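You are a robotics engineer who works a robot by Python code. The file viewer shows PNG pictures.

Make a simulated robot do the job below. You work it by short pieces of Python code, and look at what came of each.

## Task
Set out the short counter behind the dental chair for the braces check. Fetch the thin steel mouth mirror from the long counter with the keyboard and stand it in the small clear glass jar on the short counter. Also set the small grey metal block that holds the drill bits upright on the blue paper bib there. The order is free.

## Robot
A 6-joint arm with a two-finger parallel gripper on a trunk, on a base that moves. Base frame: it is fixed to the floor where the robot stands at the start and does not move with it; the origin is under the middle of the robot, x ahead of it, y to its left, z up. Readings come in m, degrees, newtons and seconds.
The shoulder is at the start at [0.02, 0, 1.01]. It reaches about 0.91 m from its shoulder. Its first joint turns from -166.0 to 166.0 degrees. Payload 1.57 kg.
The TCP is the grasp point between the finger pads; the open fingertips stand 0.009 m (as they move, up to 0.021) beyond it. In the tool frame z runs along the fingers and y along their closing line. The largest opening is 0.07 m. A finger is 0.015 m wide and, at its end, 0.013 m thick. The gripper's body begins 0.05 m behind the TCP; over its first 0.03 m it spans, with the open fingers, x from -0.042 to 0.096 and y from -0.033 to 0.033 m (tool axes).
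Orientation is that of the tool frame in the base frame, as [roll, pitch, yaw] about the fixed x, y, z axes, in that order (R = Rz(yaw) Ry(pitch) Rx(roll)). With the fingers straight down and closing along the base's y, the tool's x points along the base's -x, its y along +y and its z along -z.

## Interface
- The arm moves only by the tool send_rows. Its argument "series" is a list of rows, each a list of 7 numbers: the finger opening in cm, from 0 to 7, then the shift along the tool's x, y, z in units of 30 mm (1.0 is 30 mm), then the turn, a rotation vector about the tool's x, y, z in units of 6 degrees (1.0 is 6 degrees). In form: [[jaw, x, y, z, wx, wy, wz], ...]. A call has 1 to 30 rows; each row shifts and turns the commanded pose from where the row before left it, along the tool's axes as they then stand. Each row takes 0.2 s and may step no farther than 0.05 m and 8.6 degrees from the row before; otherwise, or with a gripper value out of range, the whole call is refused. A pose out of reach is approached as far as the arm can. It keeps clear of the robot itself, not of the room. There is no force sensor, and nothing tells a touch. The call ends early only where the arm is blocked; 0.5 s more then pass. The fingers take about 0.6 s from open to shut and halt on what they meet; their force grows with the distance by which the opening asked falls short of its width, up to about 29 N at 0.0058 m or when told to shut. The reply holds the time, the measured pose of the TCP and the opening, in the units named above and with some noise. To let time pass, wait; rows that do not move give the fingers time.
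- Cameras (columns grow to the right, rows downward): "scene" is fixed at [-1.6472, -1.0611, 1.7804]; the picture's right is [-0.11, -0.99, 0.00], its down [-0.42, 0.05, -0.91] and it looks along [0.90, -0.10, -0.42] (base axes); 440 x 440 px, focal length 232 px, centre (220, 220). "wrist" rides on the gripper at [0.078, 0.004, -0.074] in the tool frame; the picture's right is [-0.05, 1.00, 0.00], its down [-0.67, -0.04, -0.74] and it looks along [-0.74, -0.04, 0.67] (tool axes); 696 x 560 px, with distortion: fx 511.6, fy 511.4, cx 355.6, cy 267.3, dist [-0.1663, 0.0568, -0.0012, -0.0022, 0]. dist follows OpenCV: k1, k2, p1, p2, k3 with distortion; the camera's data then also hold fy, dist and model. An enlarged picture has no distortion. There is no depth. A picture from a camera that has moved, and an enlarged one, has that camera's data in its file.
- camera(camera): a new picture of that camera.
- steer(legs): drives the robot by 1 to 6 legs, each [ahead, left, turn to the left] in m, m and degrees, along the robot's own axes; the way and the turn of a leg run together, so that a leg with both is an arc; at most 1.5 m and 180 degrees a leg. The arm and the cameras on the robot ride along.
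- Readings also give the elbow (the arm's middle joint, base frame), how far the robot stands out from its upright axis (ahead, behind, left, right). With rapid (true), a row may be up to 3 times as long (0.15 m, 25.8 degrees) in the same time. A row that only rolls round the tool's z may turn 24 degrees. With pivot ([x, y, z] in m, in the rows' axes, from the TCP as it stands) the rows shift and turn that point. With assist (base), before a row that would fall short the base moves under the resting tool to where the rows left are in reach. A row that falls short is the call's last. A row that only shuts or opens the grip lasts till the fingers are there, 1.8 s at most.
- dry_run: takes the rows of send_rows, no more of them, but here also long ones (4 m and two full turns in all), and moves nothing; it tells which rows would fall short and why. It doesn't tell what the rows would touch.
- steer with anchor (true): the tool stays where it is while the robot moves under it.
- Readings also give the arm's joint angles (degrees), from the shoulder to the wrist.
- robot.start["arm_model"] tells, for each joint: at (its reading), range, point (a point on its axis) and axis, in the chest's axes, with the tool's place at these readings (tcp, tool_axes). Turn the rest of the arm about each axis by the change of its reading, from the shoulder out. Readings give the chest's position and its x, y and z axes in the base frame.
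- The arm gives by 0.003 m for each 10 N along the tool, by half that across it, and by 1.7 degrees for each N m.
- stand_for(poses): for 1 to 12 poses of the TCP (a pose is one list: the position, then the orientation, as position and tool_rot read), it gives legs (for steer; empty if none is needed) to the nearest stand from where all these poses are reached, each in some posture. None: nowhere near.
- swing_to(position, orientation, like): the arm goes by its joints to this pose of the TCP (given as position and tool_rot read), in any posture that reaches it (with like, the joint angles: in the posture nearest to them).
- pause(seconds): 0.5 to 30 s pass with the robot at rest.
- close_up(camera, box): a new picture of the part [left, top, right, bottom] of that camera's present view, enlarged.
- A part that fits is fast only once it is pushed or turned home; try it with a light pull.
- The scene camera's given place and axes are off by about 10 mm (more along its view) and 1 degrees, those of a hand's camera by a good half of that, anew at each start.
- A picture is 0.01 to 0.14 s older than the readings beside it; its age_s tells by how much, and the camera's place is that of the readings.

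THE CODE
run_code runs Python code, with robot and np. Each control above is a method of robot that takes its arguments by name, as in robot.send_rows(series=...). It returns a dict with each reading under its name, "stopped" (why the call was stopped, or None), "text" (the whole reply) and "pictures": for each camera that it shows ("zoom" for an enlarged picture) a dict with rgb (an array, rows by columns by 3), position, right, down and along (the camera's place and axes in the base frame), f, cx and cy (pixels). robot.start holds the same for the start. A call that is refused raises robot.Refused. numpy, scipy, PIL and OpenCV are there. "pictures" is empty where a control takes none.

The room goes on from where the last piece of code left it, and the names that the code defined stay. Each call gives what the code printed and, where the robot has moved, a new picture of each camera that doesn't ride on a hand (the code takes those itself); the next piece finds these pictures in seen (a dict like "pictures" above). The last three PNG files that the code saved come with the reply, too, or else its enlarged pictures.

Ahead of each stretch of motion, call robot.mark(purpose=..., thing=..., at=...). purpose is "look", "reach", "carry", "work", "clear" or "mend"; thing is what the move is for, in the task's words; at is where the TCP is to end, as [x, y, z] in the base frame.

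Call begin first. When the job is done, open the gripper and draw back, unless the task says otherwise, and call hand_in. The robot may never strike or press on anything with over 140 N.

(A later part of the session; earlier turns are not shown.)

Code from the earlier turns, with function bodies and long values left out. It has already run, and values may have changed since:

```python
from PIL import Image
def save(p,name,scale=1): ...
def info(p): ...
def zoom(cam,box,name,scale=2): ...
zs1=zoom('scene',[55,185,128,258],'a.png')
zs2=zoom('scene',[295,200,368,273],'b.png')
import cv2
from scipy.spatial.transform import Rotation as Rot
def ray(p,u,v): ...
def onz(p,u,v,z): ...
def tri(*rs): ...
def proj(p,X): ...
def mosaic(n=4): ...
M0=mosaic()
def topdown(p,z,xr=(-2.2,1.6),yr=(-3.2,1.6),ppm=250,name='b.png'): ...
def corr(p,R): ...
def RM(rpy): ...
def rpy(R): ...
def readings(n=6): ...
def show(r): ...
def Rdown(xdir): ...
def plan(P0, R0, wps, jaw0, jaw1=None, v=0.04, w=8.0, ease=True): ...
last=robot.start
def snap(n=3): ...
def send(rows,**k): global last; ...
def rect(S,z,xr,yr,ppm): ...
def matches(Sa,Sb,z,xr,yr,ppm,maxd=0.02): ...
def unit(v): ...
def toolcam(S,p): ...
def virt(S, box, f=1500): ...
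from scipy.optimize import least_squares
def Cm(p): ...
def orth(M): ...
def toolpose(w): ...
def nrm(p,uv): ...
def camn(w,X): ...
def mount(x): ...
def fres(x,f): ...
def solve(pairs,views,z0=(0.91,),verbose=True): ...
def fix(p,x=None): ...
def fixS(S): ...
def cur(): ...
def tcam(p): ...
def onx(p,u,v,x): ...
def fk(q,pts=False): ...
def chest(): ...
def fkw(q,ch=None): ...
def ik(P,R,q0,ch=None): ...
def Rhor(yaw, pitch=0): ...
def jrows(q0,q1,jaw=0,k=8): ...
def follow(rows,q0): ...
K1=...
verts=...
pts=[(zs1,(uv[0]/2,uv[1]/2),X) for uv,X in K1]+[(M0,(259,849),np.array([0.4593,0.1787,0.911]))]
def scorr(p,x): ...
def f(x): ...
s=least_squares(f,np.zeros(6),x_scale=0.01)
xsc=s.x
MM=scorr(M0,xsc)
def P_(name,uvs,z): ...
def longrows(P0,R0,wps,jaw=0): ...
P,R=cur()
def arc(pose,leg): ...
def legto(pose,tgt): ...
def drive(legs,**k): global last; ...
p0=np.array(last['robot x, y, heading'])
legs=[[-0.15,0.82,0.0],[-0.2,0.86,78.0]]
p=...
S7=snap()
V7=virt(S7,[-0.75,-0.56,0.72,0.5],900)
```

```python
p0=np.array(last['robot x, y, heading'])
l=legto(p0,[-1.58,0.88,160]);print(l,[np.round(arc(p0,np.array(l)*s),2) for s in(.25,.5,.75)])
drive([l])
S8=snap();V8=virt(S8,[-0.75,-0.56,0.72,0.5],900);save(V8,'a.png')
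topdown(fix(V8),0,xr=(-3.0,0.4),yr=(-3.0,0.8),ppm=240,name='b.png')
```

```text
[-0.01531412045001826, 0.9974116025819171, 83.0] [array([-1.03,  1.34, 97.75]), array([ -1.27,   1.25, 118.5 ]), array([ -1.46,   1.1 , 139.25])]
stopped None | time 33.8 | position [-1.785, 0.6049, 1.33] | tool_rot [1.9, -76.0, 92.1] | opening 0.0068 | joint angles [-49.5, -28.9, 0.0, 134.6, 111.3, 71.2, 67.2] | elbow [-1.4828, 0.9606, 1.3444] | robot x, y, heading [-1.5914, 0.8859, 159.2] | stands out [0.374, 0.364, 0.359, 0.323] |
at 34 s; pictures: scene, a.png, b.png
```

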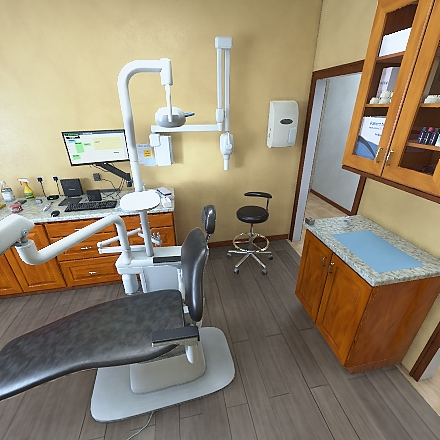

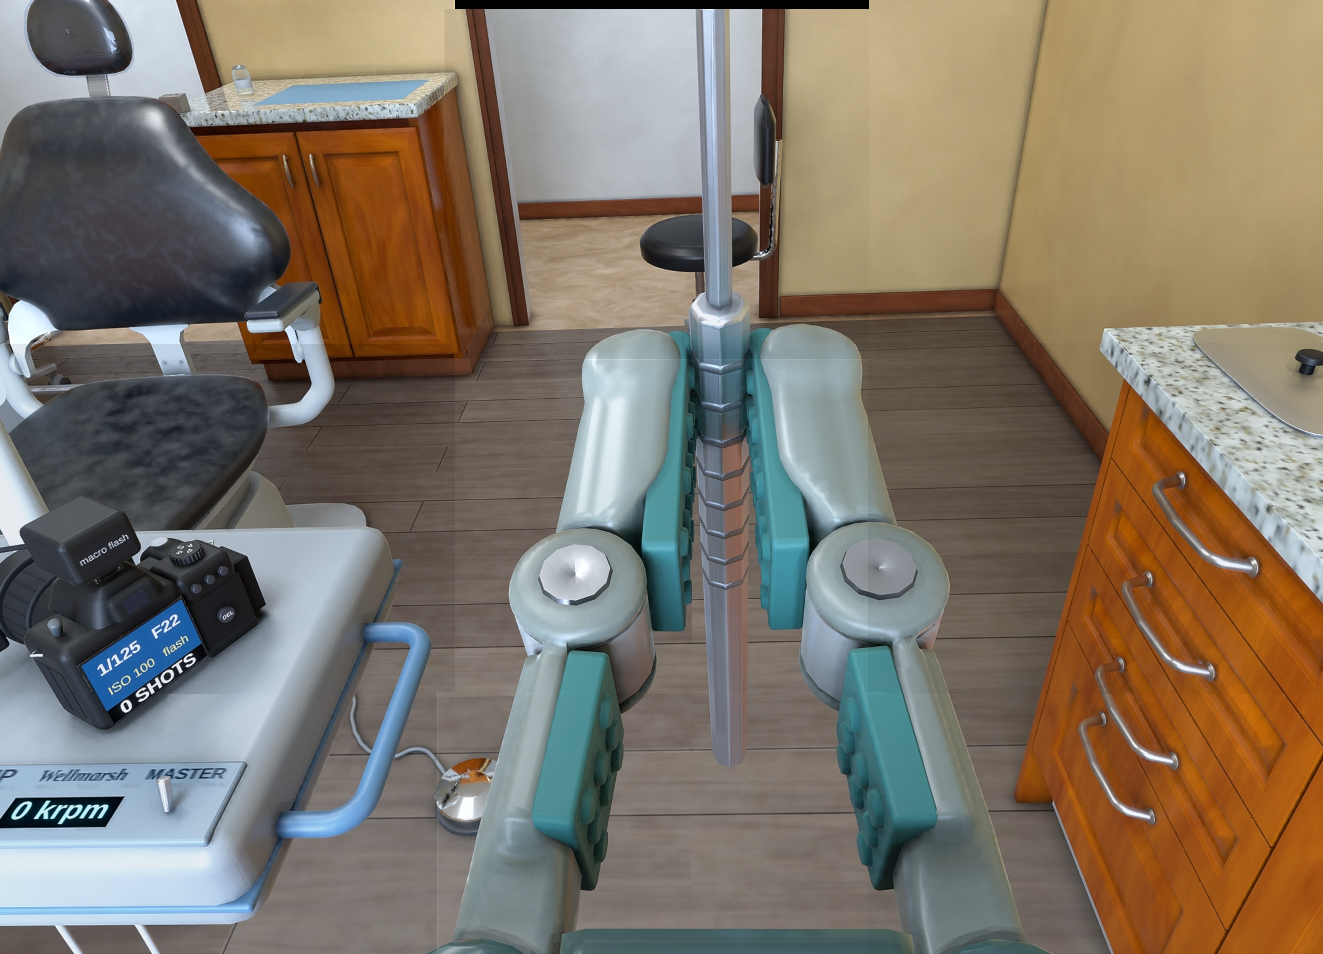

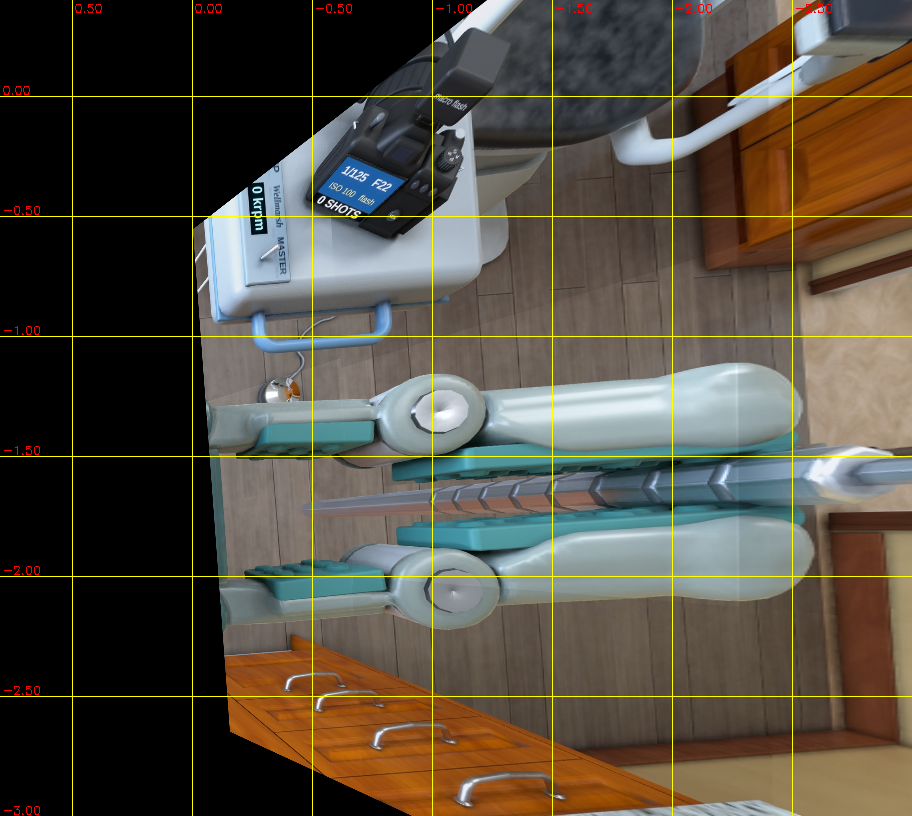

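```python
V8f=fix(V8);print(V8f['position'])
def Q(p,name,uvs,z): print(name,z,[tuple(np.round(onz(p,*uv,z)[:2],3).tolist()) for uv in uvs])
for z in(0.7,0.8,0.9,1.0):
    Q(V8f,'handle',[(430,640),(365,820),(280,825)],z);Q(V8f,'tray',[(402,562),(248,912),(0,912)],z)
    print('  dslr width',np.linalg.norm(onz(V8f,105,730,z+0.05)-onz(V8f,267,608,z+0.05)))
Q(V8f,'pedal',[(470,800),(436,800)],0.02)
Q(V8f,'sink foot',[(1016,801)],0);Q(V8f,'sink top',[(1104,330),(1322,570)],0.911)
for z in(0.45,0.55,0.65): Q(V8f,'stool seat',[(640,240),(757,238)],z)
Q(V8f,'short kick',[(470,374),(270,380),(497,328)],0);Q(V8f,'plate',[(366,515),(345,503)],0.01)
zs2f=scorr(zs2,xsc)
print('jar',tri(ray(V8f,243,79),ray(zs2f,310,130)),'counter corner',tri(ray(V8f,414,108),ray(MM,1492,1130)),'bib',tri(ray(V8f,400,97),ray(MM,1513,1091)))
print('headrest',tri(ray(V8f,78,28),ray(MM,835,878)))
za=zoom('wrist',[330,30,450,240],'a.png',1.5)
zb=zoom('wrist',[40,0,300,210],'b.png',1.5)
```

```text
[-1.7895  0.687   1.3856]
handle 0.7 [(-1.411, -0.036), (-1.429, 0.202), (-1.352, 0.213)]
tray 0.7 [(-1.327, -0.176), (-1.364, 0.297), (-1.151, 0.312)]
  dslr width 0.19502454314517081
handle 0.8 [(-1.466, 0.069), (-1.481, 0.273), (-1.416, 0.282)]
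tray 0.8 [(-1.395, -0.05), (-1.426, 0.354), (-1.244, 0.367)]
  dslr width 0.16434214827117144
handle 0.9 [(-1.521, 0.175), (-1.534, 0.344), (-1.48, 0.351)]
tray 0.9 [(-1.462, 0.076), (-1.488, 0.41), (-1.337, 0.421)]
  dslr width 0.13365975339717215
handle 1.0 [(-1.576, 0.28), (-1.587, 0.414), (-1.543, 0.42)]
tray 1.0 [(-1.53, 0.202), (-1.55, 0.467), (-1.43, 0.476)]
  dslr width 0.10297735852317275
pedal 0.02 [(-1.251, -0.334), (-1.187, -0.33)]
sink foot 0 [(-2.244, -0.412)]
sink top 0.911 [(-2.202, -0.415), (-2.235, 0.067)]
stool seat 0.45 [(-1.349, -2.224), (-1.732, -2.231)]
stool seat 0.55 [(-1.396, -1.913), (-1.738, -1.919)]
stool seat 0.65 [(-1.443, -1.602), (-1.745, -1.607)]
short kick 0 [(-0.717, -2.144), (0.01, -2.088), (-0.706, -2.555)]
plate 0.01 [(-0.687, -1.248), (-0.603, -1.304)]
jar (array([-0.1206, -2.2407,  0.9725]), [0.008533442259662976, 0.008533442259663205]) counter corner (array([-0.7356, -2.0335,  0.9083]), [0.0056149121126798365, 0.005614912112679999]) bib (array([-0.6747, -2.1034,  0.9256]), [0.0027773025236663227, 0.002777302523666348])
headrest (array([-0.4524, -1.1396,  1.2156]), [0.0074822964296725565, 0.0074822964296726874])
at 34 s; pictures: a.png, b.png
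```

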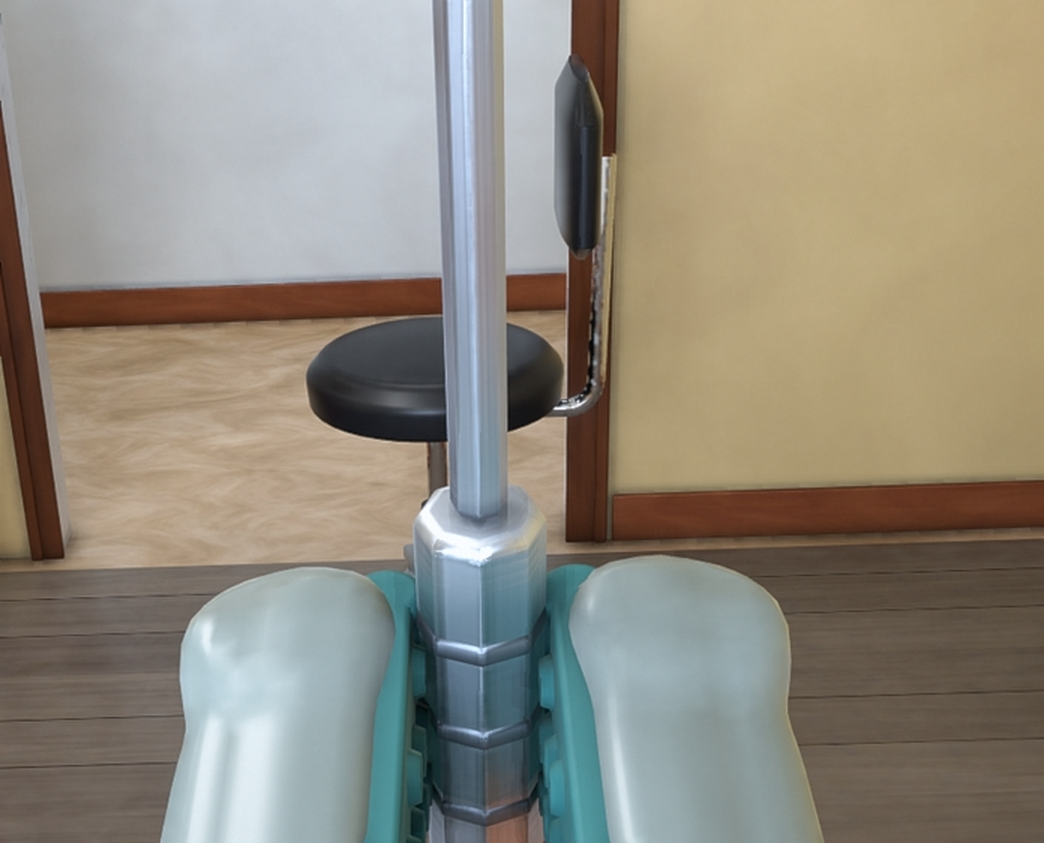

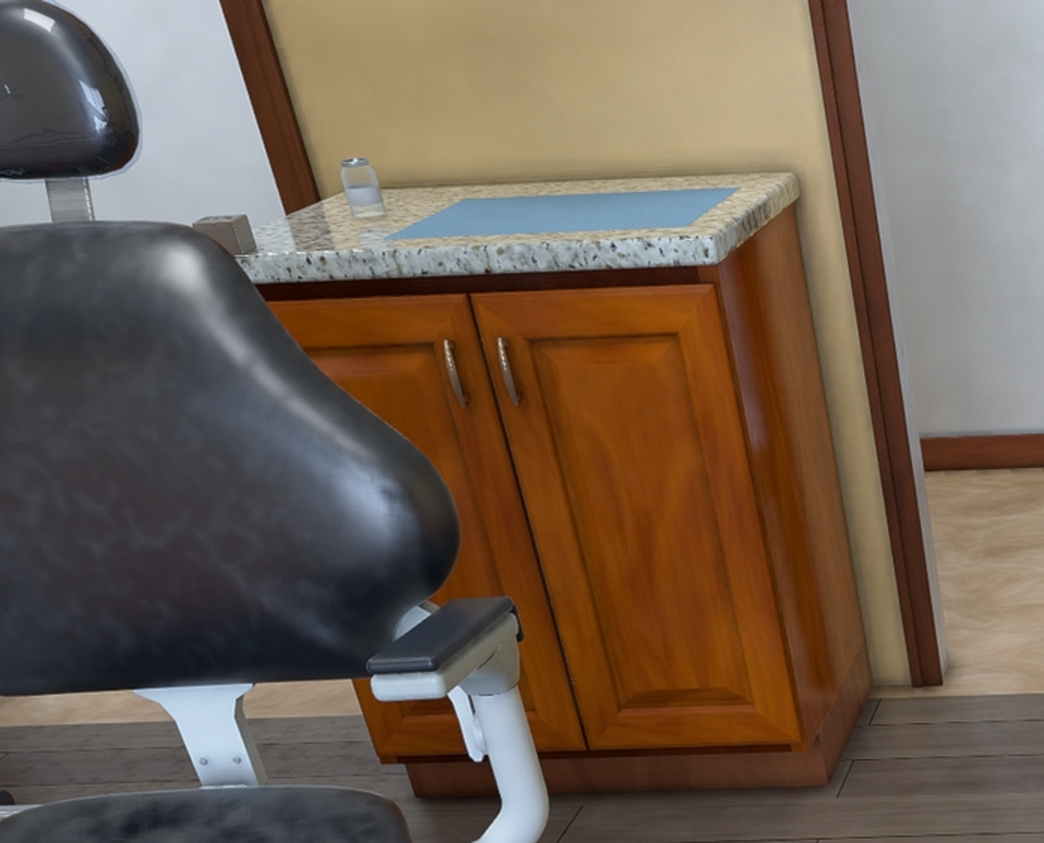

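```python
p0=np.array(last['robot x, y, heading'])
l=legto(p0,[-1.865,0.66,184.6]);print(l)
drive([l])
S9=snap();V9=virt(S9,[-0.75,-0.56,0.72,0.5],900);save(V9,'a.png')
```

```text
[0.24100957876520235, 0.2643563242683662, 25.400000000000006]
stopped None | time 36.3 | position [-1.9203, 0.3271, 1.3317] | tool_rot [2.3, -75.8, 116.6] | opening 0.0068 | joint angles [-49.3, -29.2, 0.0, 134.7, 111.2, 71.3, 67.3] | elbow [-1.7981, 0.7724, 1.3483] | robot x, y, heading [-1.8628, 0.6614, -176.1] | stands out [0.369, 0.375, 0.354, 0.321] |
at 36 s; pictures: scene, a.png
```

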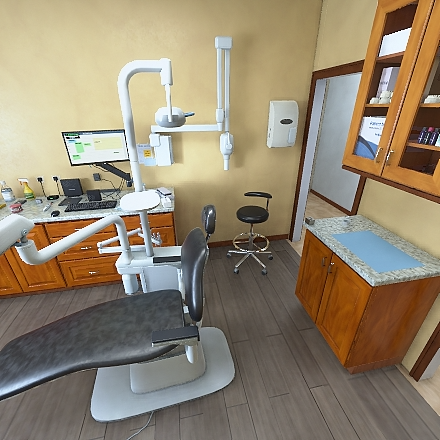

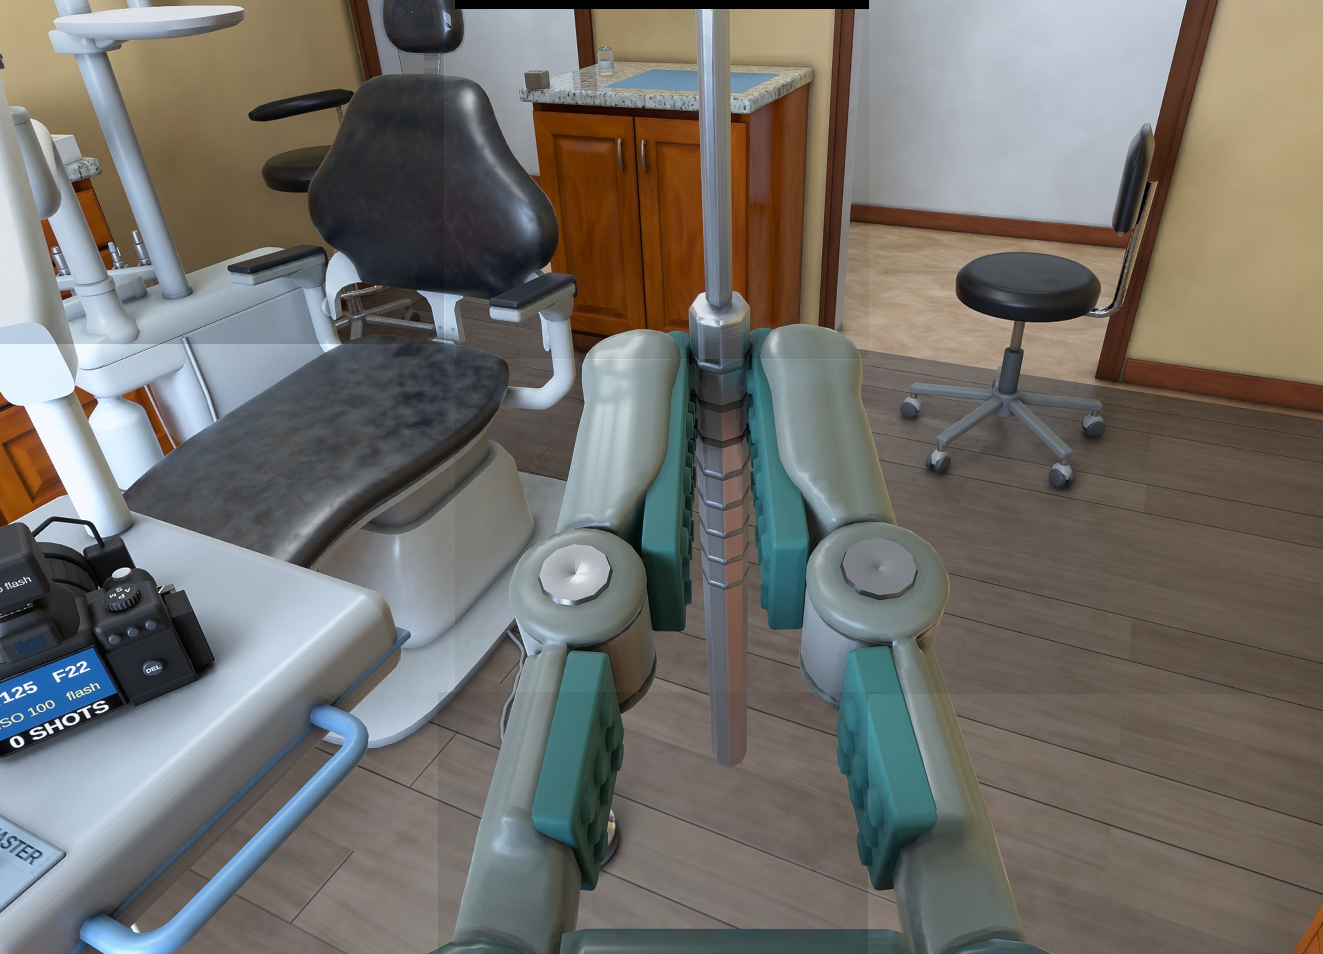

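```python
V9f=fix(V9)
print('tray corner',tri(ray(V8f,402,562),ray(V9f,410,634)),'handle roots',tri(ray(V8f,366,632),ray(V9f,316,714)),tri(ray(V8f,283,825),ray(V9f,88,930)))
print('DEL',tri(ray(V8f,227,614),ray(V9f,153,668)))
Q(V9f,'castors',[(910,410),(938,463),(1061,478),(1094,427)],0.025);Q(V9f,'hub',[(1006,400)],0.11)
print('seat',tri(ray(V8f,698,236),ray(V9f,1028,274)))
Q(V9f,'pedal',[(621,835),(606,868)],0.01)
Q(V9f,'plate',[(372,748),(420,728),(512,625),(560,478)],0.005)
print('armrest',tri(ray(V8f,314,283),ray(V9f,573,276)),tri(ray(V8f,314,283),ray(MM,790,1303)))
print('jar',tri(ray(V9f,606,60),ray(zs2f,310,130)),'block',tri(ray(V9f,537,79),ray(zs2f,91,126)))
print('door bottom',tri(ray(V8f,457,357),ray(MM,1380,1470)))
print('door top far',tri(ray(V9f,533,112),ray(MM,1228,915)),'handle',tri(ray(V9f,620,155),ray(MM,1292,1045)))
```

```text
tray corner (array([-1.4252,  0.0061,  0.8444]), [0.0003679335093069319, 0.00036793350930701326]) handle roots (array([-1.4349,  0.1194,  0.8537]), [0.000593345855480278, 0.0005933458554802172]) (array([-1.453 ,  0.3196,  0.8547]), [6.364768517433866e-05, 6.364768517419033e-05])
DEL (array([-1.3656,  0.1864,  0.9303]), [0.000534825917886378, 0.0005348259178866609])
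castors 0.025 [(-1.278, -2.107), (-1.449, -1.836), (-1.768, -1.909), (-1.797, -2.242)]
hub 0.11 [(-1.552, -2.134)]
seat (array([-1.5454, -2.1593,  0.4837]), [0.002166326498867217, 0.0021663264988672944])
pedal 0.01 [(-1.324, -0.384), (-1.337, -0.317)]
plate 0.005 [(-0.774, -0.315), (-0.823, -0.401), (-0.79, -0.737), (-0.507, -1.305)]
armrest (array([-0.8338, -1.0456,  0.7442]), [0.0015845237469663115, 0.0015845237469667072]) (array([-0.8115, -1.0586,  0.751 ]), [0.01750741659804905, 0.01750741659804934])
jar (array([-0.1154, -2.2477,  0.9673]), [0.011243151744711329, 0.011243151744711483]) block (array([-0.032 , -1.9901,  0.9461]), [0.010004693014906743, 0.010004693014906639])
door bottom (array([-0.6988, -2.0907,  0.0923]), [0.0034764956877605885, 0.0034764956877605907])
door top far (array([ 0.0095, -1.9997,  0.8487]), [0.012642633070056034, 0.012642633070056397]) handle (array([-0.3117, -1.9989,  0.7429]), [0.01233884952589213, 0.012338849525891976])
at 36 s; pictures: none, as the robot has not moved
```

```python
from scipy.optimize import minimize
def dens(pl,step=0.02):
    out=[]
    for a_,b_ in zip(pl[:-1],pl[1:]):
        a_=np.array(a_);b_=np.array(b_);n=max(1,int(np.linalg.norm(b_-a_)/step));out+=[a_+(b_-a_)*k/n for k in range(n+1)]
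    return out
def circ(c,r): return [np.array(c)+r*np.array([np.cos(t),np.sin(t)]) for t in np.linspace(0,6.28,16)]
OB={'plate':dens([(-0.774,-0.315),(-0.825,-0.40),(-0.722,-1.18),(-0.687,-1.25),(-0.62,-1.30),(-0.51,-1.31),(-0.244,-1.26),(-0.19,-1.16)]),
 'cable':dens([(-0.77,-0.72),(-0.93,-0.57),(-1.0,-0.45),(-1.1,-0.46),(-1.2,-0.38)]),
 'pedal':circ((-1.255,-0.34),0.085),
 'short':dens([(-0.67,-2.56),(-0.715,-2.08),(0.06,-2.012)]),
 'sink':dens([(-2.40,1.68),(-2.244,-0.412),(-2.8,-0.46)]),
 'stool':sum([circ(c,0.04) for c in[(-1.278,-2.107),(-1.449,-1.836),(-1.768,-1.909)]],[])+circ((-1.55,-2.14),0.2)}
OB={k:np.array(v) for k,v in OB.items()}
def clear(pose,detail=False):
    h=np.radians(pose[2]);Rm=np.array([[np.cos(h),-np.sin(h)],[np.sin(h),np.cos(h)]]);o={}
    for k,v in OB.items():
        q=np.abs((v-pose[:2])@Rm)-[0.375,0.328]
        o[k]=float((np.linalg.norm(np.maximum(q,0),axis=1)+np.minimum(q.max(1),0)).min())
    return o if detail else min(o.values())
def pathclear(poses,n=14):
    out=[]
    for a_,b_ in zip(poses[:-1],poses[1:]):
        l=np.array(legto(np.array(a_),b_));out.append([clear(arc(np.array(a_),l*s)) for s in np.linspace(0,1,n)])
    return np.array(out)
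pA=np.array([-1.863,0.661,183.9]);pB=np.array([-1.775,-0.55,184.5]);pE=np.array([-0.80,-1.708,364.8])
def cost(x):
    ps=[pB,x[:3]*[1,1,100],x[3:]*[1,1,100],pE];c=pathclear(ps)
    L=sum(np.hypot(*legto(np.array(a_),b_)[:2]) for a_,b_ in zip(ps[:-1],ps[1:]))
    return np.log(np.exp(-c/0.012).sum())*0.012+0.03*L
s=minimize(cost,[-1.55,-1.15,2.7,-1.1,-1.6,3.4],method='Nelder-Mead',options=dict(maxfev=900,xatol=1e-3,fatol=1e-4))
pC=s.x[:3]*[1,1,100];pD=s.x[3:]*[1,1,100];print(pC,pD)
pF=np.array([-0.38,-1.672,364.8])
print(np.round(pathclear([pA,pB,pC,pD,pE,pF]),3))
for p in(pB,pC,pD,pE,pF): print(p,{k:round(v,3) for k,v in clear(p,True).items()})
im=np.full((900,900,3),255,np.uint8);tp=lambda p:(int((0.9-p[1])*250),int((0.5-p[0])*250))
for v in OB.values():
    for p in v: cv2.circle(im,tp(p),2,(200,0,0),-1)
ps=[pA,pB,pC,pD,pE,pF]
for a_,b_ in zip(ps[:-1],ps[1:]):
    l=np.array(legto(a_,b_));print(np.round(l,3))
    for s_ in np.linspace(0,1,5):
        p=arc(a_,l*s_);h=np.radians(p[2]);Rm=np.array([[np.cos(h),-np.sin(h)],[np.sin(h),np.cos(h)]])
        cv2.polylines(im,[np.array([tp(p[:2]+Rm@c) for c in([.375,.328],[.375,-.328],[-.375,-.328],[-.375,.328])])],True,(0,0,200),1);cv2.circle(im,tp(p),3,(0,150,0),-1)
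Image.fromarray(im).save('a.png')
```

```text
[ -1.3108  -1.0156 267.1911] [ -1.0136  -1.4701 322.7135]
[[0.083 0.082 0.082 0.082 0.082 0.082 0.082 0.082 0.076 0.075 0.075 0.075
  0.075 0.076]
 [0.076 0.05  0.055 0.132 0.148 0.162 0.177 0.19  0.198 0.206 0.2   0.162
  0.124 0.088]
 [0.088 0.116 0.144 0.173 0.173 0.114 0.08  0.093 0.125 0.116 0.097 0.078
  0.061 0.045]
 [0.045 0.047 0.049 0.05  0.051 0.05  0.029 0.043 0.038 0.036 0.036 0.038
  0.042 0.044]
 [0.044 0.044 0.044 0.044 0.044 0.044 0.044 0.044 0.044 0.044 0.044 0.044
  0.044 0.044]]
[ -1.775  -0.55  184.5  ] {'plate': 0.584, 'cable': 0.212, 'pedal': 0.076, 'short': 1.398, 'sink': 0.081, 'stool': 0.94}
[ -1.3108  -1.0156 267.1911] {'plate': 0.172, 'cable': 0.088, 'pedal': 0.218, 'short': 0.732, 'sink': 0.659, 'stool': 0.412}
[ -1.0136  -1.4701 322.7135] {'plate': 0.045, 'cable': 0.416, 'pedal': 0.573, 'short': 0.232, 'sink': 1.245, 'stool': 0.187}
[ -0.8    -1.708 364.8  ] {'plate': 0.044, 'cable': 0.654, 'pedal': 0.99, 'short': 0.049, 'sink': 1.445, 'stool': 0.098}
[ -0.38   -1.672 364.8  ] {'plate': 0.044, 'cable': 0.653, 'pedal': 1.055, 'short': 0.048, 'sink': 1.752, 'stool': 0.517}
[0.001 1.214 0.6  ]
[ 0.012  0.718 82.691]
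[ 0.559  0.081 55.522]
[ 0.278 -0.172 42.087]
[0.422 0.001 0.   ]
at 36 s; pictures: a.png
```

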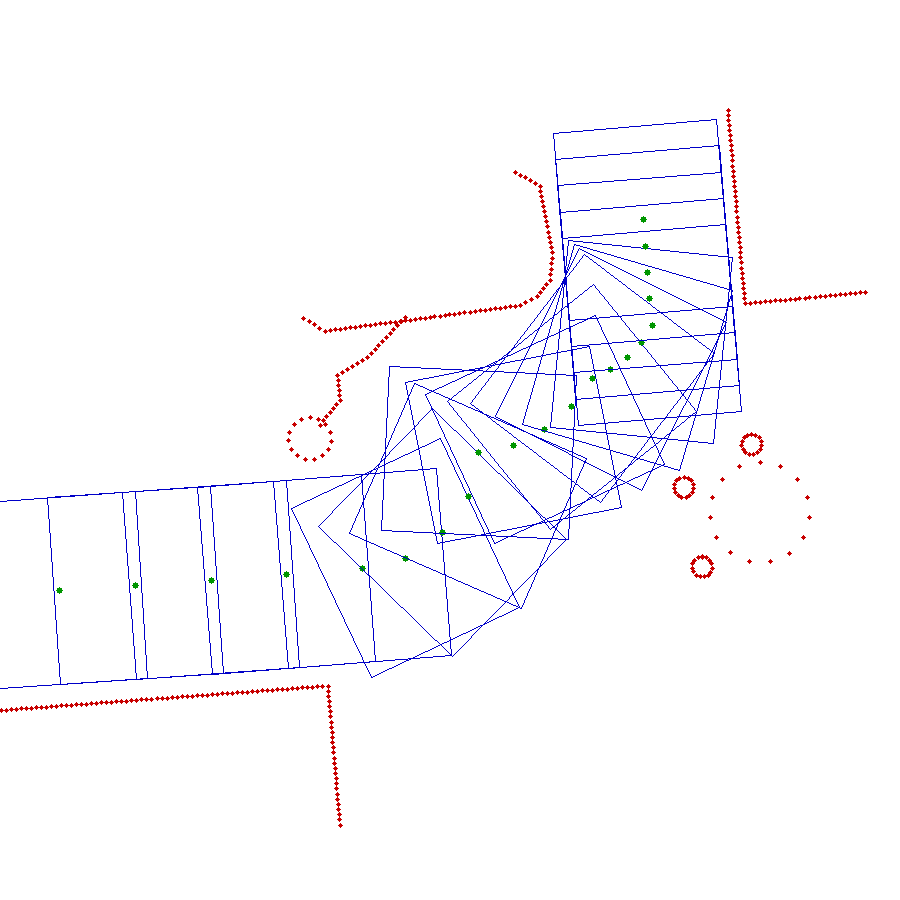

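```python
def base():
    b=np.array(last['robot x, y, heading'],float);b[2]%=360
    if b[2]<90:b[2]+=360
    return b
pB=np.array([-1.767,-0.68,184.5]);pC=np.array([-1.40,-1.17,275.]);pD=np.array([-1.07,-1.48,324.])
ps=[base(),pB,pC,pD];print(np.round(pathclear(ps).min(1),3))
drive([legto(base(),pB),legto(pB,pC)])
print(clear(base(),True))
S10=snap();V10=virt(S10,[-0.75,-0.56,0.72,0.5],900);save(V10,'a.png')
```

```text
[ 0.077  0.078 -0.001]
stopped None | time 47.3 | position [-1.0197, -1.1583, 1.3294] | tool_rot [1.8, -76.0, -149.1] | opening 0.0068 | joint angles [-49.4, -29.0, 0.0, 134.6, 111.2, 71.3, 67.3] | elbow [-1.4754, -1.0676, 1.3461] | robot x, y, heading [-1.3565, -1.1248, -82.1] | stands out [0.372, 0.365, 0.358, 0.326] | 

{'plate': 0.29289131548345665, 'cable': 0.20634170506889937, 'pedal': 0.3046807221805483, 'short': 0.6824246778157621, 'sink': 0.6407263264482765, 'stool': 0.2767598420315973}
at 47 s; pictures: scene, a.png
```

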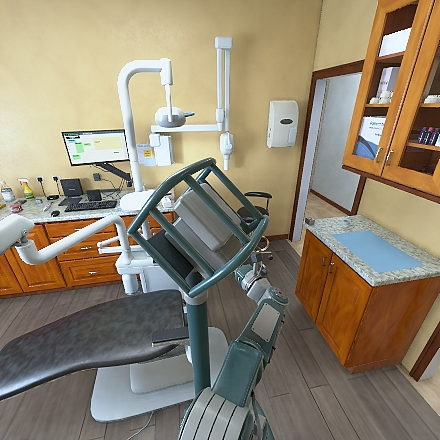

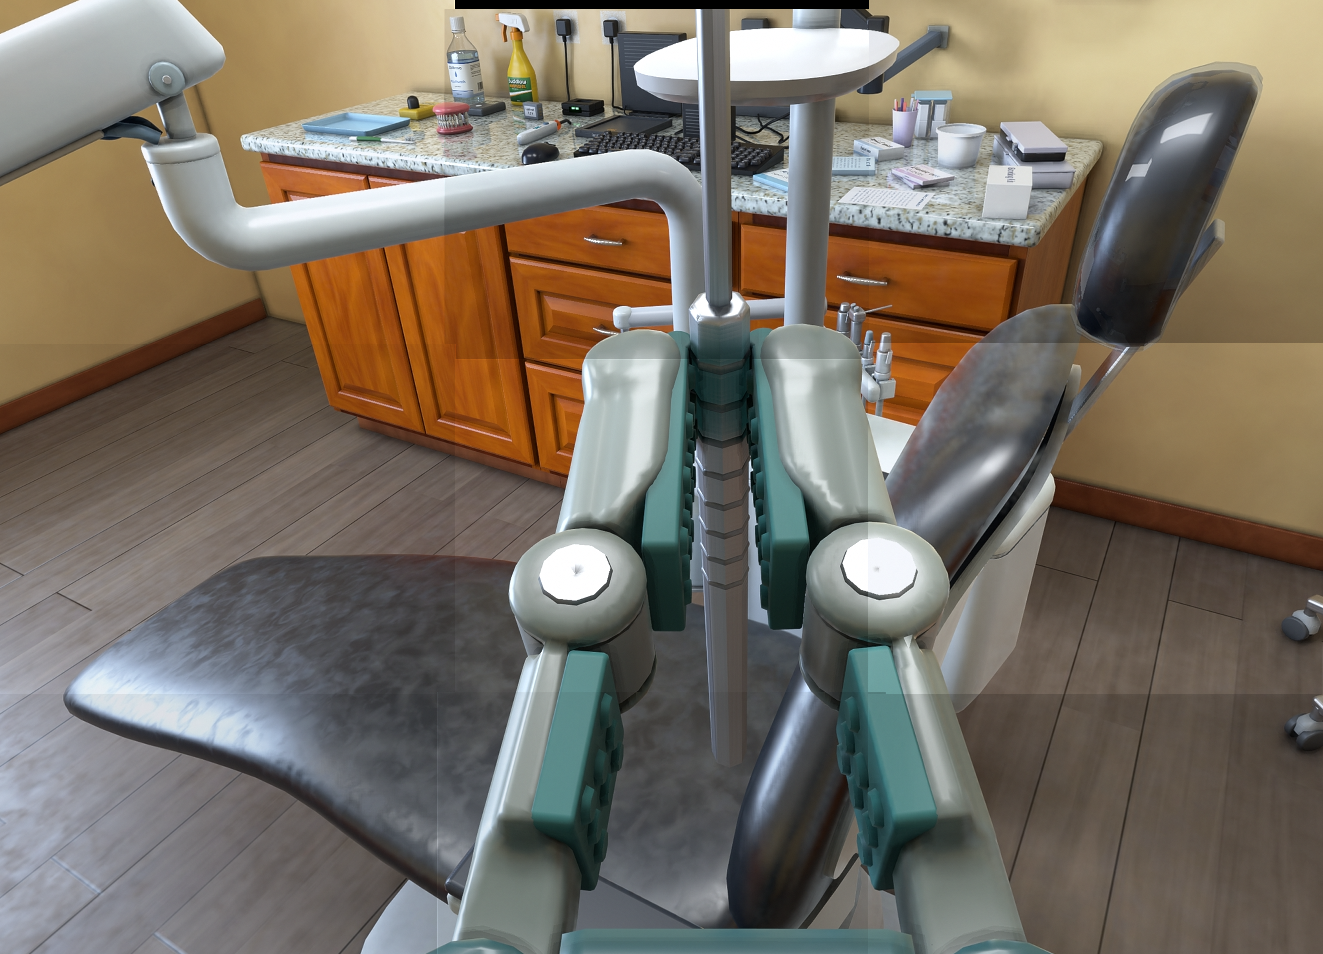

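```python
pC=base();pE=np.array([-0.84,-1.712,364.8])
def cost(x):
    ps=[pC,x[:3]*[1,1,100],x[3:]*[1,1,100],pE];c=pathclear(ps,16)
    L=sum(np.hypot(*legto(np.array(a_),b_)[:2]) for a_,b_ in zip(ps[:-1],ps[1:]))
    return np.log(np.exp(-c/0.02).sum())*0.02+0.02*L
best=None
for x0 in([-1.2,-1.36,3.25,-0.97,-1.62,3.55],[-1.25,-1.3,3.4,-1.0,-1.6,3.5]):
    s=minimize(cost,x0,method='Nelder-Mead',options=dict(maxfev=700,xatol=1e-3,fatol=1e-4,initial_simplex=np.vstack([x0,x0+np.diag([.05,.05,.1,.05,.05,.1])])))
    if best is None or s.fun<best.fun: best=s
pD=best.x[:3]*[1,1,100];pD2=best.x[3:]*[1,1,100];print(pD,pD2)
print(np.round(pathclear([pC,pD,pD2,pE]),3))
for p in(pD,pD2,pE): print(p,{k:round(v,3) for k,v in clear(p,True).items()})
print([np.round(legto(a_,b_),3) for a_,b_ in((pC,pD),(pD,pD2),(pD2,pE))])
```

```text
[ -1.1835  -1.232  281.0816] [ -0.9249  -1.5922 343.0003]
[[0.206 0.203 0.201 0.198 0.196 0.194 0.191 0.188 0.185 0.174 0.162 0.152
  0.142 0.135]
 [0.135 0.092 0.083 0.106 0.126 0.125 0.118 0.111 0.104 0.096 0.081 0.068
  0.054 0.041]
 [0.041 0.043 0.045 0.048 0.047 0.045 0.044 0.043 0.044 0.043 0.043 0.044
  0.046 0.045]]
[ -1.1835  -1.232  281.0816] {'plate': 0.135, 'cable': 0.171, 'pedal': 0.43, 'short': 0.547, 'sink': 0.842, 'stool': 0.135}
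[ -0.9249  -1.5922 343.0003] {'plate': 0.041, 'cable': 0.551, 'pedal': 0.748, 'short': 0.06, 'sink': 1.3, 'stool': 0.041}
[ -0.84   -1.712 364.8  ] {'plate': 0.045, 'cable': 0.655, 'pedal': 0.99, 'short': 0.048, 'sink': 1.419, 'stool': 0.059}
[array([0.134, 0.153, 3.182]), array([ 0.463, -0.052, 61.919]), array([ 0.098, -0.111, 21.8  ])]
at 47 s; pictures: none, as the robot has not moved
```

```python
mid=arc(pD,np.array(legto(pD,pD2))*0.6);print(mid,clear(mid,True));print(np.round(pathclear([pC,mid]),3))
drive([legto(base(),mid)])
print(base(),clear(base(),True))
M2=mosaic(2);save(M2,'a.png')
```

```text
[ -1.0749  -1.4842 318.2328] {'plate': 0.10505285741926046, 'cable': 0.44507075446233996, 'pedal': 0.576373736272545, 'short': 0.2903085957476951, 'sink': 1.2111714627052224, 'stool': 0.14359238355374898}
[[0.206 0.228 0.181 0.131 0.078 0.038 0.036 0.06  0.083 0.102 0.117 0.129
  0.119 0.105]]
stopped None | time 50.2 | position [-0.8096, -1.2738, 1.3309] | tool_rot [2.2, -76.0, -108.5] | opening 0.0068 | joint angles [-49.3, -29.1, 0.0, 134.7, 111.2, 71.3, 67.3] | elbow [-1.2146, -1.5039, 1.3458] | robot x, y, heading [-1.0837, -1.47, -41.1] | stands out [0.374, 0.362, 0.356, 0.325] | 

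[ -1.0837  -1.47   318.9   ] {'plate': 0.09856470631287828, 'cable': 0.44339115883183605, 'pedal': 0.5608972728375443, 'short': 0.3038377226760126, 'sink': 1.1948626141377439, 'stool': 0.14794858401949107}
at 50 s; pictures: scene, a.png
```

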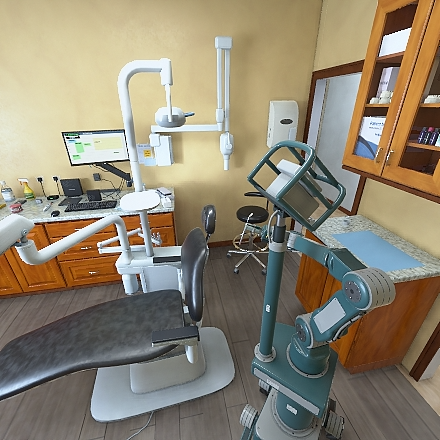

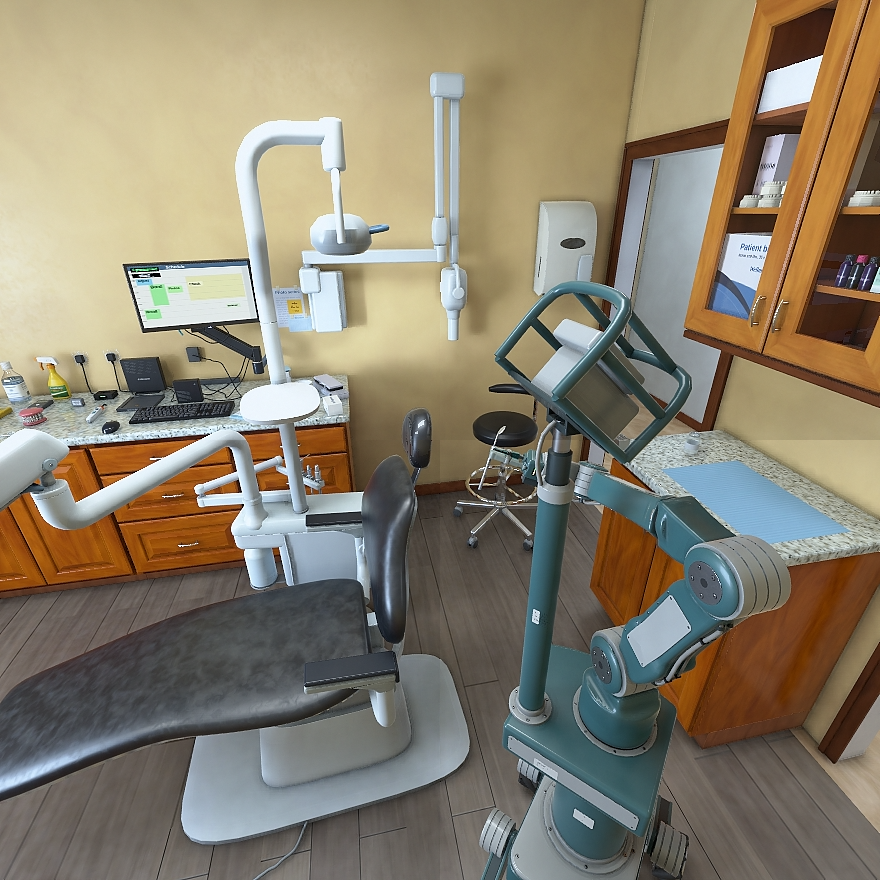

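```python
zs8=zoom('scene',[230,205,290,265],'a.png',2)
w11=robot.camera(camera='wrist')['pictures']['wrist'];P11,R11=toolpose(w11)
hend=np.array([-0.1005,0,0.0185]);hsh=np.array([0.011,0,0.0185])
print(proj(scorr(zs8,xsc),[P11+R11@hend,P11+R11@hsh])*2)
```

```text
[[ 47.5305 598.2474]
 [150.7252 285.0151]]
at 50 s; pictures: a.png
```

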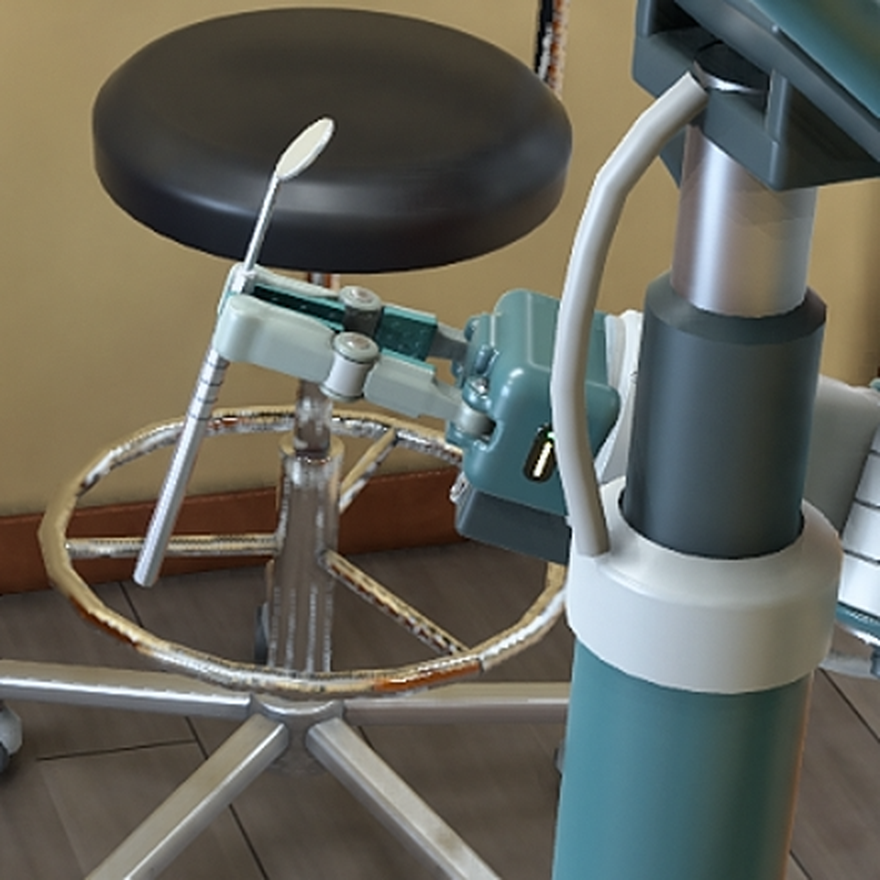

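```python
pts=[(zs1,(uv[0]/2,uv[1]/2),X) for uv,X in K1]+[(zs8,(144/2,582/2),P11+R11@hend),(zs8,(245/2,275/2),P11+R11@hsh)]
V10f=fix(V10)
epi=[(V8f,(414,108),(1492,1130)),(V8f,(457,357),(1380,1470)),(V8f,(470,374),(1407,1497)),(V9f,(533,112),(1228,915)),(V10f,(167,78),(100,930)),(V9f,(779,73),(1702,1062))]
def f(x):
    res=list(x[:3]/0.012)+list(x[3:]/0.02)
    m=scorr(M0,x)
    for a_,b_ in verts:
        n=np.cross(ray(m,*a_)[1],ray(m,*b_)[1]);res.append(n[2]/0.0012)
    for p,uv,X in pts: res+=list((proj(scorr(p,x),X)[0]-uv)/p['f']/0.0015)
    for p,uv,uv2 in epi:
        o1,d1=ray(p,*uv);o2,d2=ray(m,*uv2);res.append((o1-o2)@unit(np.cross(d1,d2))/0.01)
    return res
s=least_squares(f,np.zeros(6),x_scale=0.01,loss='soft_l1');xsc=s.x;print(xsc[:3],np.degrees(xsc[3:]),np.round(s.fun,1))
MM=scorr(M0,xsc);zs2f=scorr(zs2,xsc)
P_('plate',[(880,1565),(925,1530),(940,1500),(935,1440),(895,1325),(850,1308)],0.015)
P_('short top',[(1212,887),(1492,1130),(1448,860),(1759,1095)],0.911)
P_('bib',[(1322,937),(1476,921),(1702,1062),(1513,1091)],0.911)
P_('kick',[(1407,1497),(1605,1452)],0)
P_('door bottom',[(1380,1470),(1180,1172)],0.095)
print('door bottom',tri(ray(V8f,457,357),ray(MM,1380,1470)))
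print('block',onz(zs2f,85,151,0.911),'jar',onz(zs2f,305,152,0.911))
print('jar',tri(ray(V9f,606,60),ray(zs2f,310,130)),'block',tri(ray(V9f,537,79),ray(zs2f,91,126)))
P_('upper cab',[(1368,672),(1759,810)],1.37)
```

```text
[0.0022 0.0072 0.0023] [0.4198 0.9802 0.1779] [ 0.2  0.6  0.2  0.4  0.9  0.2  1.6 -1.6 -1.  -1.3 -0.5  0.6  1.  -0.6
  0.7  0.6 -0.5  0.2  0.3 -0.9  0.7  0.4 -0.9 -0.2  0.9  0.1 -1.1 -0.8
 -0.5]
plate 0.015 [(-0.73, -1.147), (-0.683, -1.233), (-0.636, -1.269), (-0.524, -1.278), (-0.261, -1.233), (-0.206, -1.139)]
short top 0.911 [(0.007, -1.936), (-0.753, -1.995), (0.072, -2.511), (-0.729, -2.426)]
bib 0.911 [(-0.22, -2.05), (-0.197, -2.38), (-0.65, -2.414), (-0.679, -2.083)]
kick 0 [(-0.721, -2.128), (-0.686, -2.558)]
door bottom 0.095 [(-0.721, -2.052), (0.032, -1.992)]
door bottom (array([-0.7254, -2.0421,  0.1123]), [0.004446867401090054, 0.004446867401089682])
block [-0.0565 -1.9592  0.911 ] jar [-0.0954 -2.251   0.911 ]
jar (array([-0.1444, -2.2148,  0.9671]), [0.0034566846523306246, 0.003456684652330349]) block (array([-0.0601, -1.9615,  0.9467]), [0.00354637166130991, 0.003546371661309935])
upper cab 1.37 [(-0.048, -2.139), (-0.747, -2.198)]
at 50 s; pictures: none, as the robot has not moved
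```

```python
OB['plate']=np.array(dens([(-0.785,-0.30),(-0.83,-0.39),(-0.732,-1.16),(-0.686,-1.243),(-0.63,-1.283),(-0.52,-1.29),(-0.255,-1.245),(-0.2,-1.15)]))
OB['short']=np.array(dens([(-0.69,-2.55),(-0.735,-2.055),(0.03,-1.993)]))
pC=base();pE=np.array([-0.83,-1.692,364.6]);pF=np.array([-0.48,-1.663,364.6])
def cost(x):
    ps=[pC,x[:3]*[1,1,100],pE];c=pathclear(ps,24)
    return np.log(np.exp(-c/0.015).sum())*0.015
x0=np.array([-0.94,-1.61,3.46])
s=minimize(cost,x0,method='Nelder-Mead',options=dict(maxfev=500,xatol=1e-3,fatol=1e-4,initial_simplex=np.vstack([x0,x0+np.diag([.03,.03,.05])])))
pD2=s.x*[1,1,100];print(pD2);print(np.round(pathclear([pC,pD2,pE,pF]),3))
for p in(pD2,pE,pF): print(p,{k:round(v,3) for k,v in clear(p,True).items()})
print(np.round(pathclear([pC,pE]),3),legto(pC,pD2),legto(pD2,pE))
```

```text
[ -0.94    -1.5729 343.6812]
[[0.104 0.101 0.098 0.094 0.088 0.083 0.077 0.071 0.066 0.06  0.054 0.049
  0.043 0.037]
 [0.037 0.036 0.042 0.044 0.043 0.04  0.039 0.038 0.037 0.037 0.038 0.038
  0.04  0.041]
 [0.041 0.041 0.041 0.041 0.041 0.042 0.042 0.042 0.042 0.042 0.042 0.042
  0.042 0.042]]
[ -0.94    -1.5729 343.6812] {'plate': 0.037, 'cable': 0.538, 'pedal': 0.73, 'short': 0.057, 'sink': 1.274, 'stool': 0.039}
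[ -0.83   -1.692 364.6  ] {'plate': 0.048, 'cable': 0.636, 'pedal': 0.97, 'short': 0.041, 'sink': 1.412, 'stool': 0.076}
[ -0.48   -1.663 364.6  ] {'plate': 0.047, 'cable': 0.635, 'pedal': 1.008, 'short': 0.042, 'sink': 1.665, 'stool': 0.42}
[[ 0.104  0.106  0.105  0.096  0.071  0.044  0.013 -0.006  0.013  0.014
   0.018  0.022  0.03   0.041]] [0.17683259300937382, -0.02139734494451328, 24.78115379180133] [0.12227204660597275, -0.10783986634993258, 20.918846208198715]
at 50 s; pictures: none, as the robot has not moved
```

```python
drive([legto(base(),pD2),legto(pD2,pE)])
print(base(),clear(base(),True))
zs9=zoom('scene',[215,270,375,430],'a.png',2.5)
```

```text
stopped None | time 53.2 | position [-0.789, -1.3489, 1.3306] | tool_rot [2.0, -75.9, -61.4] | opening 0.0068 | joint angles [-49.4, -29.1, 0.0, 134.7, 111.2, 71.3, 67.3] | elbow [-0.8951, -1.8025, 1.3458] | robot x, y, heading [-0.8341, -1.6863, 5.3] | stands out [0.373, 0.368, 0.358, 0.316] | 

[ -0.8341  -1.6863 365.3   ] {'plate': 0.03759209637358468, 'cable': 0.628247821200437, 'pedal': 0.9681098280779195, 'short': 0.04827762143660991, 'sink': 1.4062162887960445, 'stool': 0.07742836624603977}
at 53 s; pictures: scene, a.png
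```

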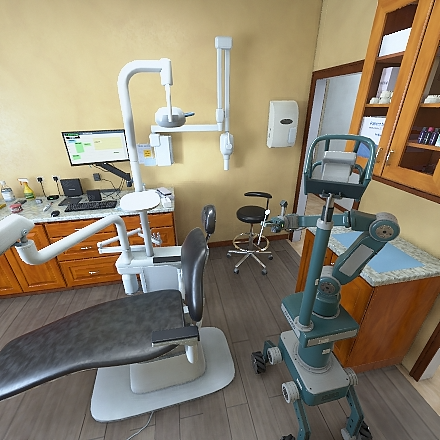

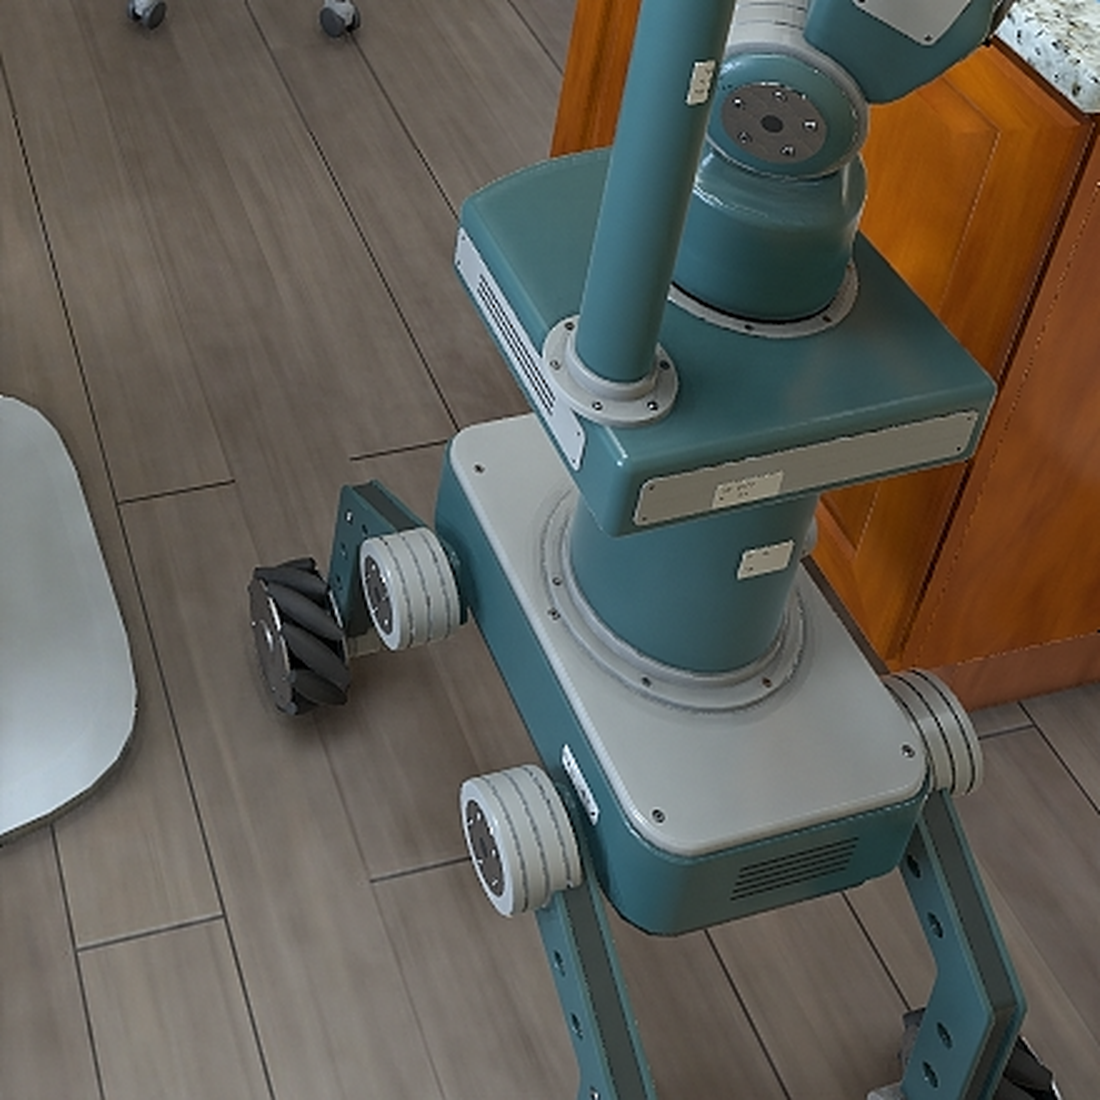

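```python
z9=scorr(zs9,xsc);print('wheel',onz(z9,263/2.5,645/2.5,0.076),'plate',onz(z9,135/2.5,690/2.5,0.015))
pF=np.array([-0.48,-1.657,364.6])
drive([legto(base(),pF)])
print(base(),clear(base(),True))
M3=mosaic(4);Image.fromarray(M3['rgb'][500:1600,860:1760]).save('a.png')
```

```text
wheel [-0.6077 -1.4084  0.076 ] plate [-0.6025 -1.2715  0.015 ]
stopped None | time 55.5 | position [-0.4351, -1.3203, 1.33] | tool_rot [2.2, -75.9, -62.5] | opening 0.0068 | joint angles [-49.4, -29.0, 0.0, 134.6, 111.2, 71.3, 67.3] | elbow [-0.5507, -1.7723, 1.3457] | robot x, y, heading [-0.4843, -1.655, 4.6] | stands out [0.375, 0.371, 0.357, 0.318] | 

[ -0.4843  -1.655  364.6   ] {'plate': 0.03868739223507045, 'cable': 0.6269010840373461, 'pedal': 0.9985486718484966, 'short': 0.05022832244044523, 'sink': 1.6564068142343278, 'stool': 0.4171626282971631}
at 56 s; pictures: scene, a.png
```

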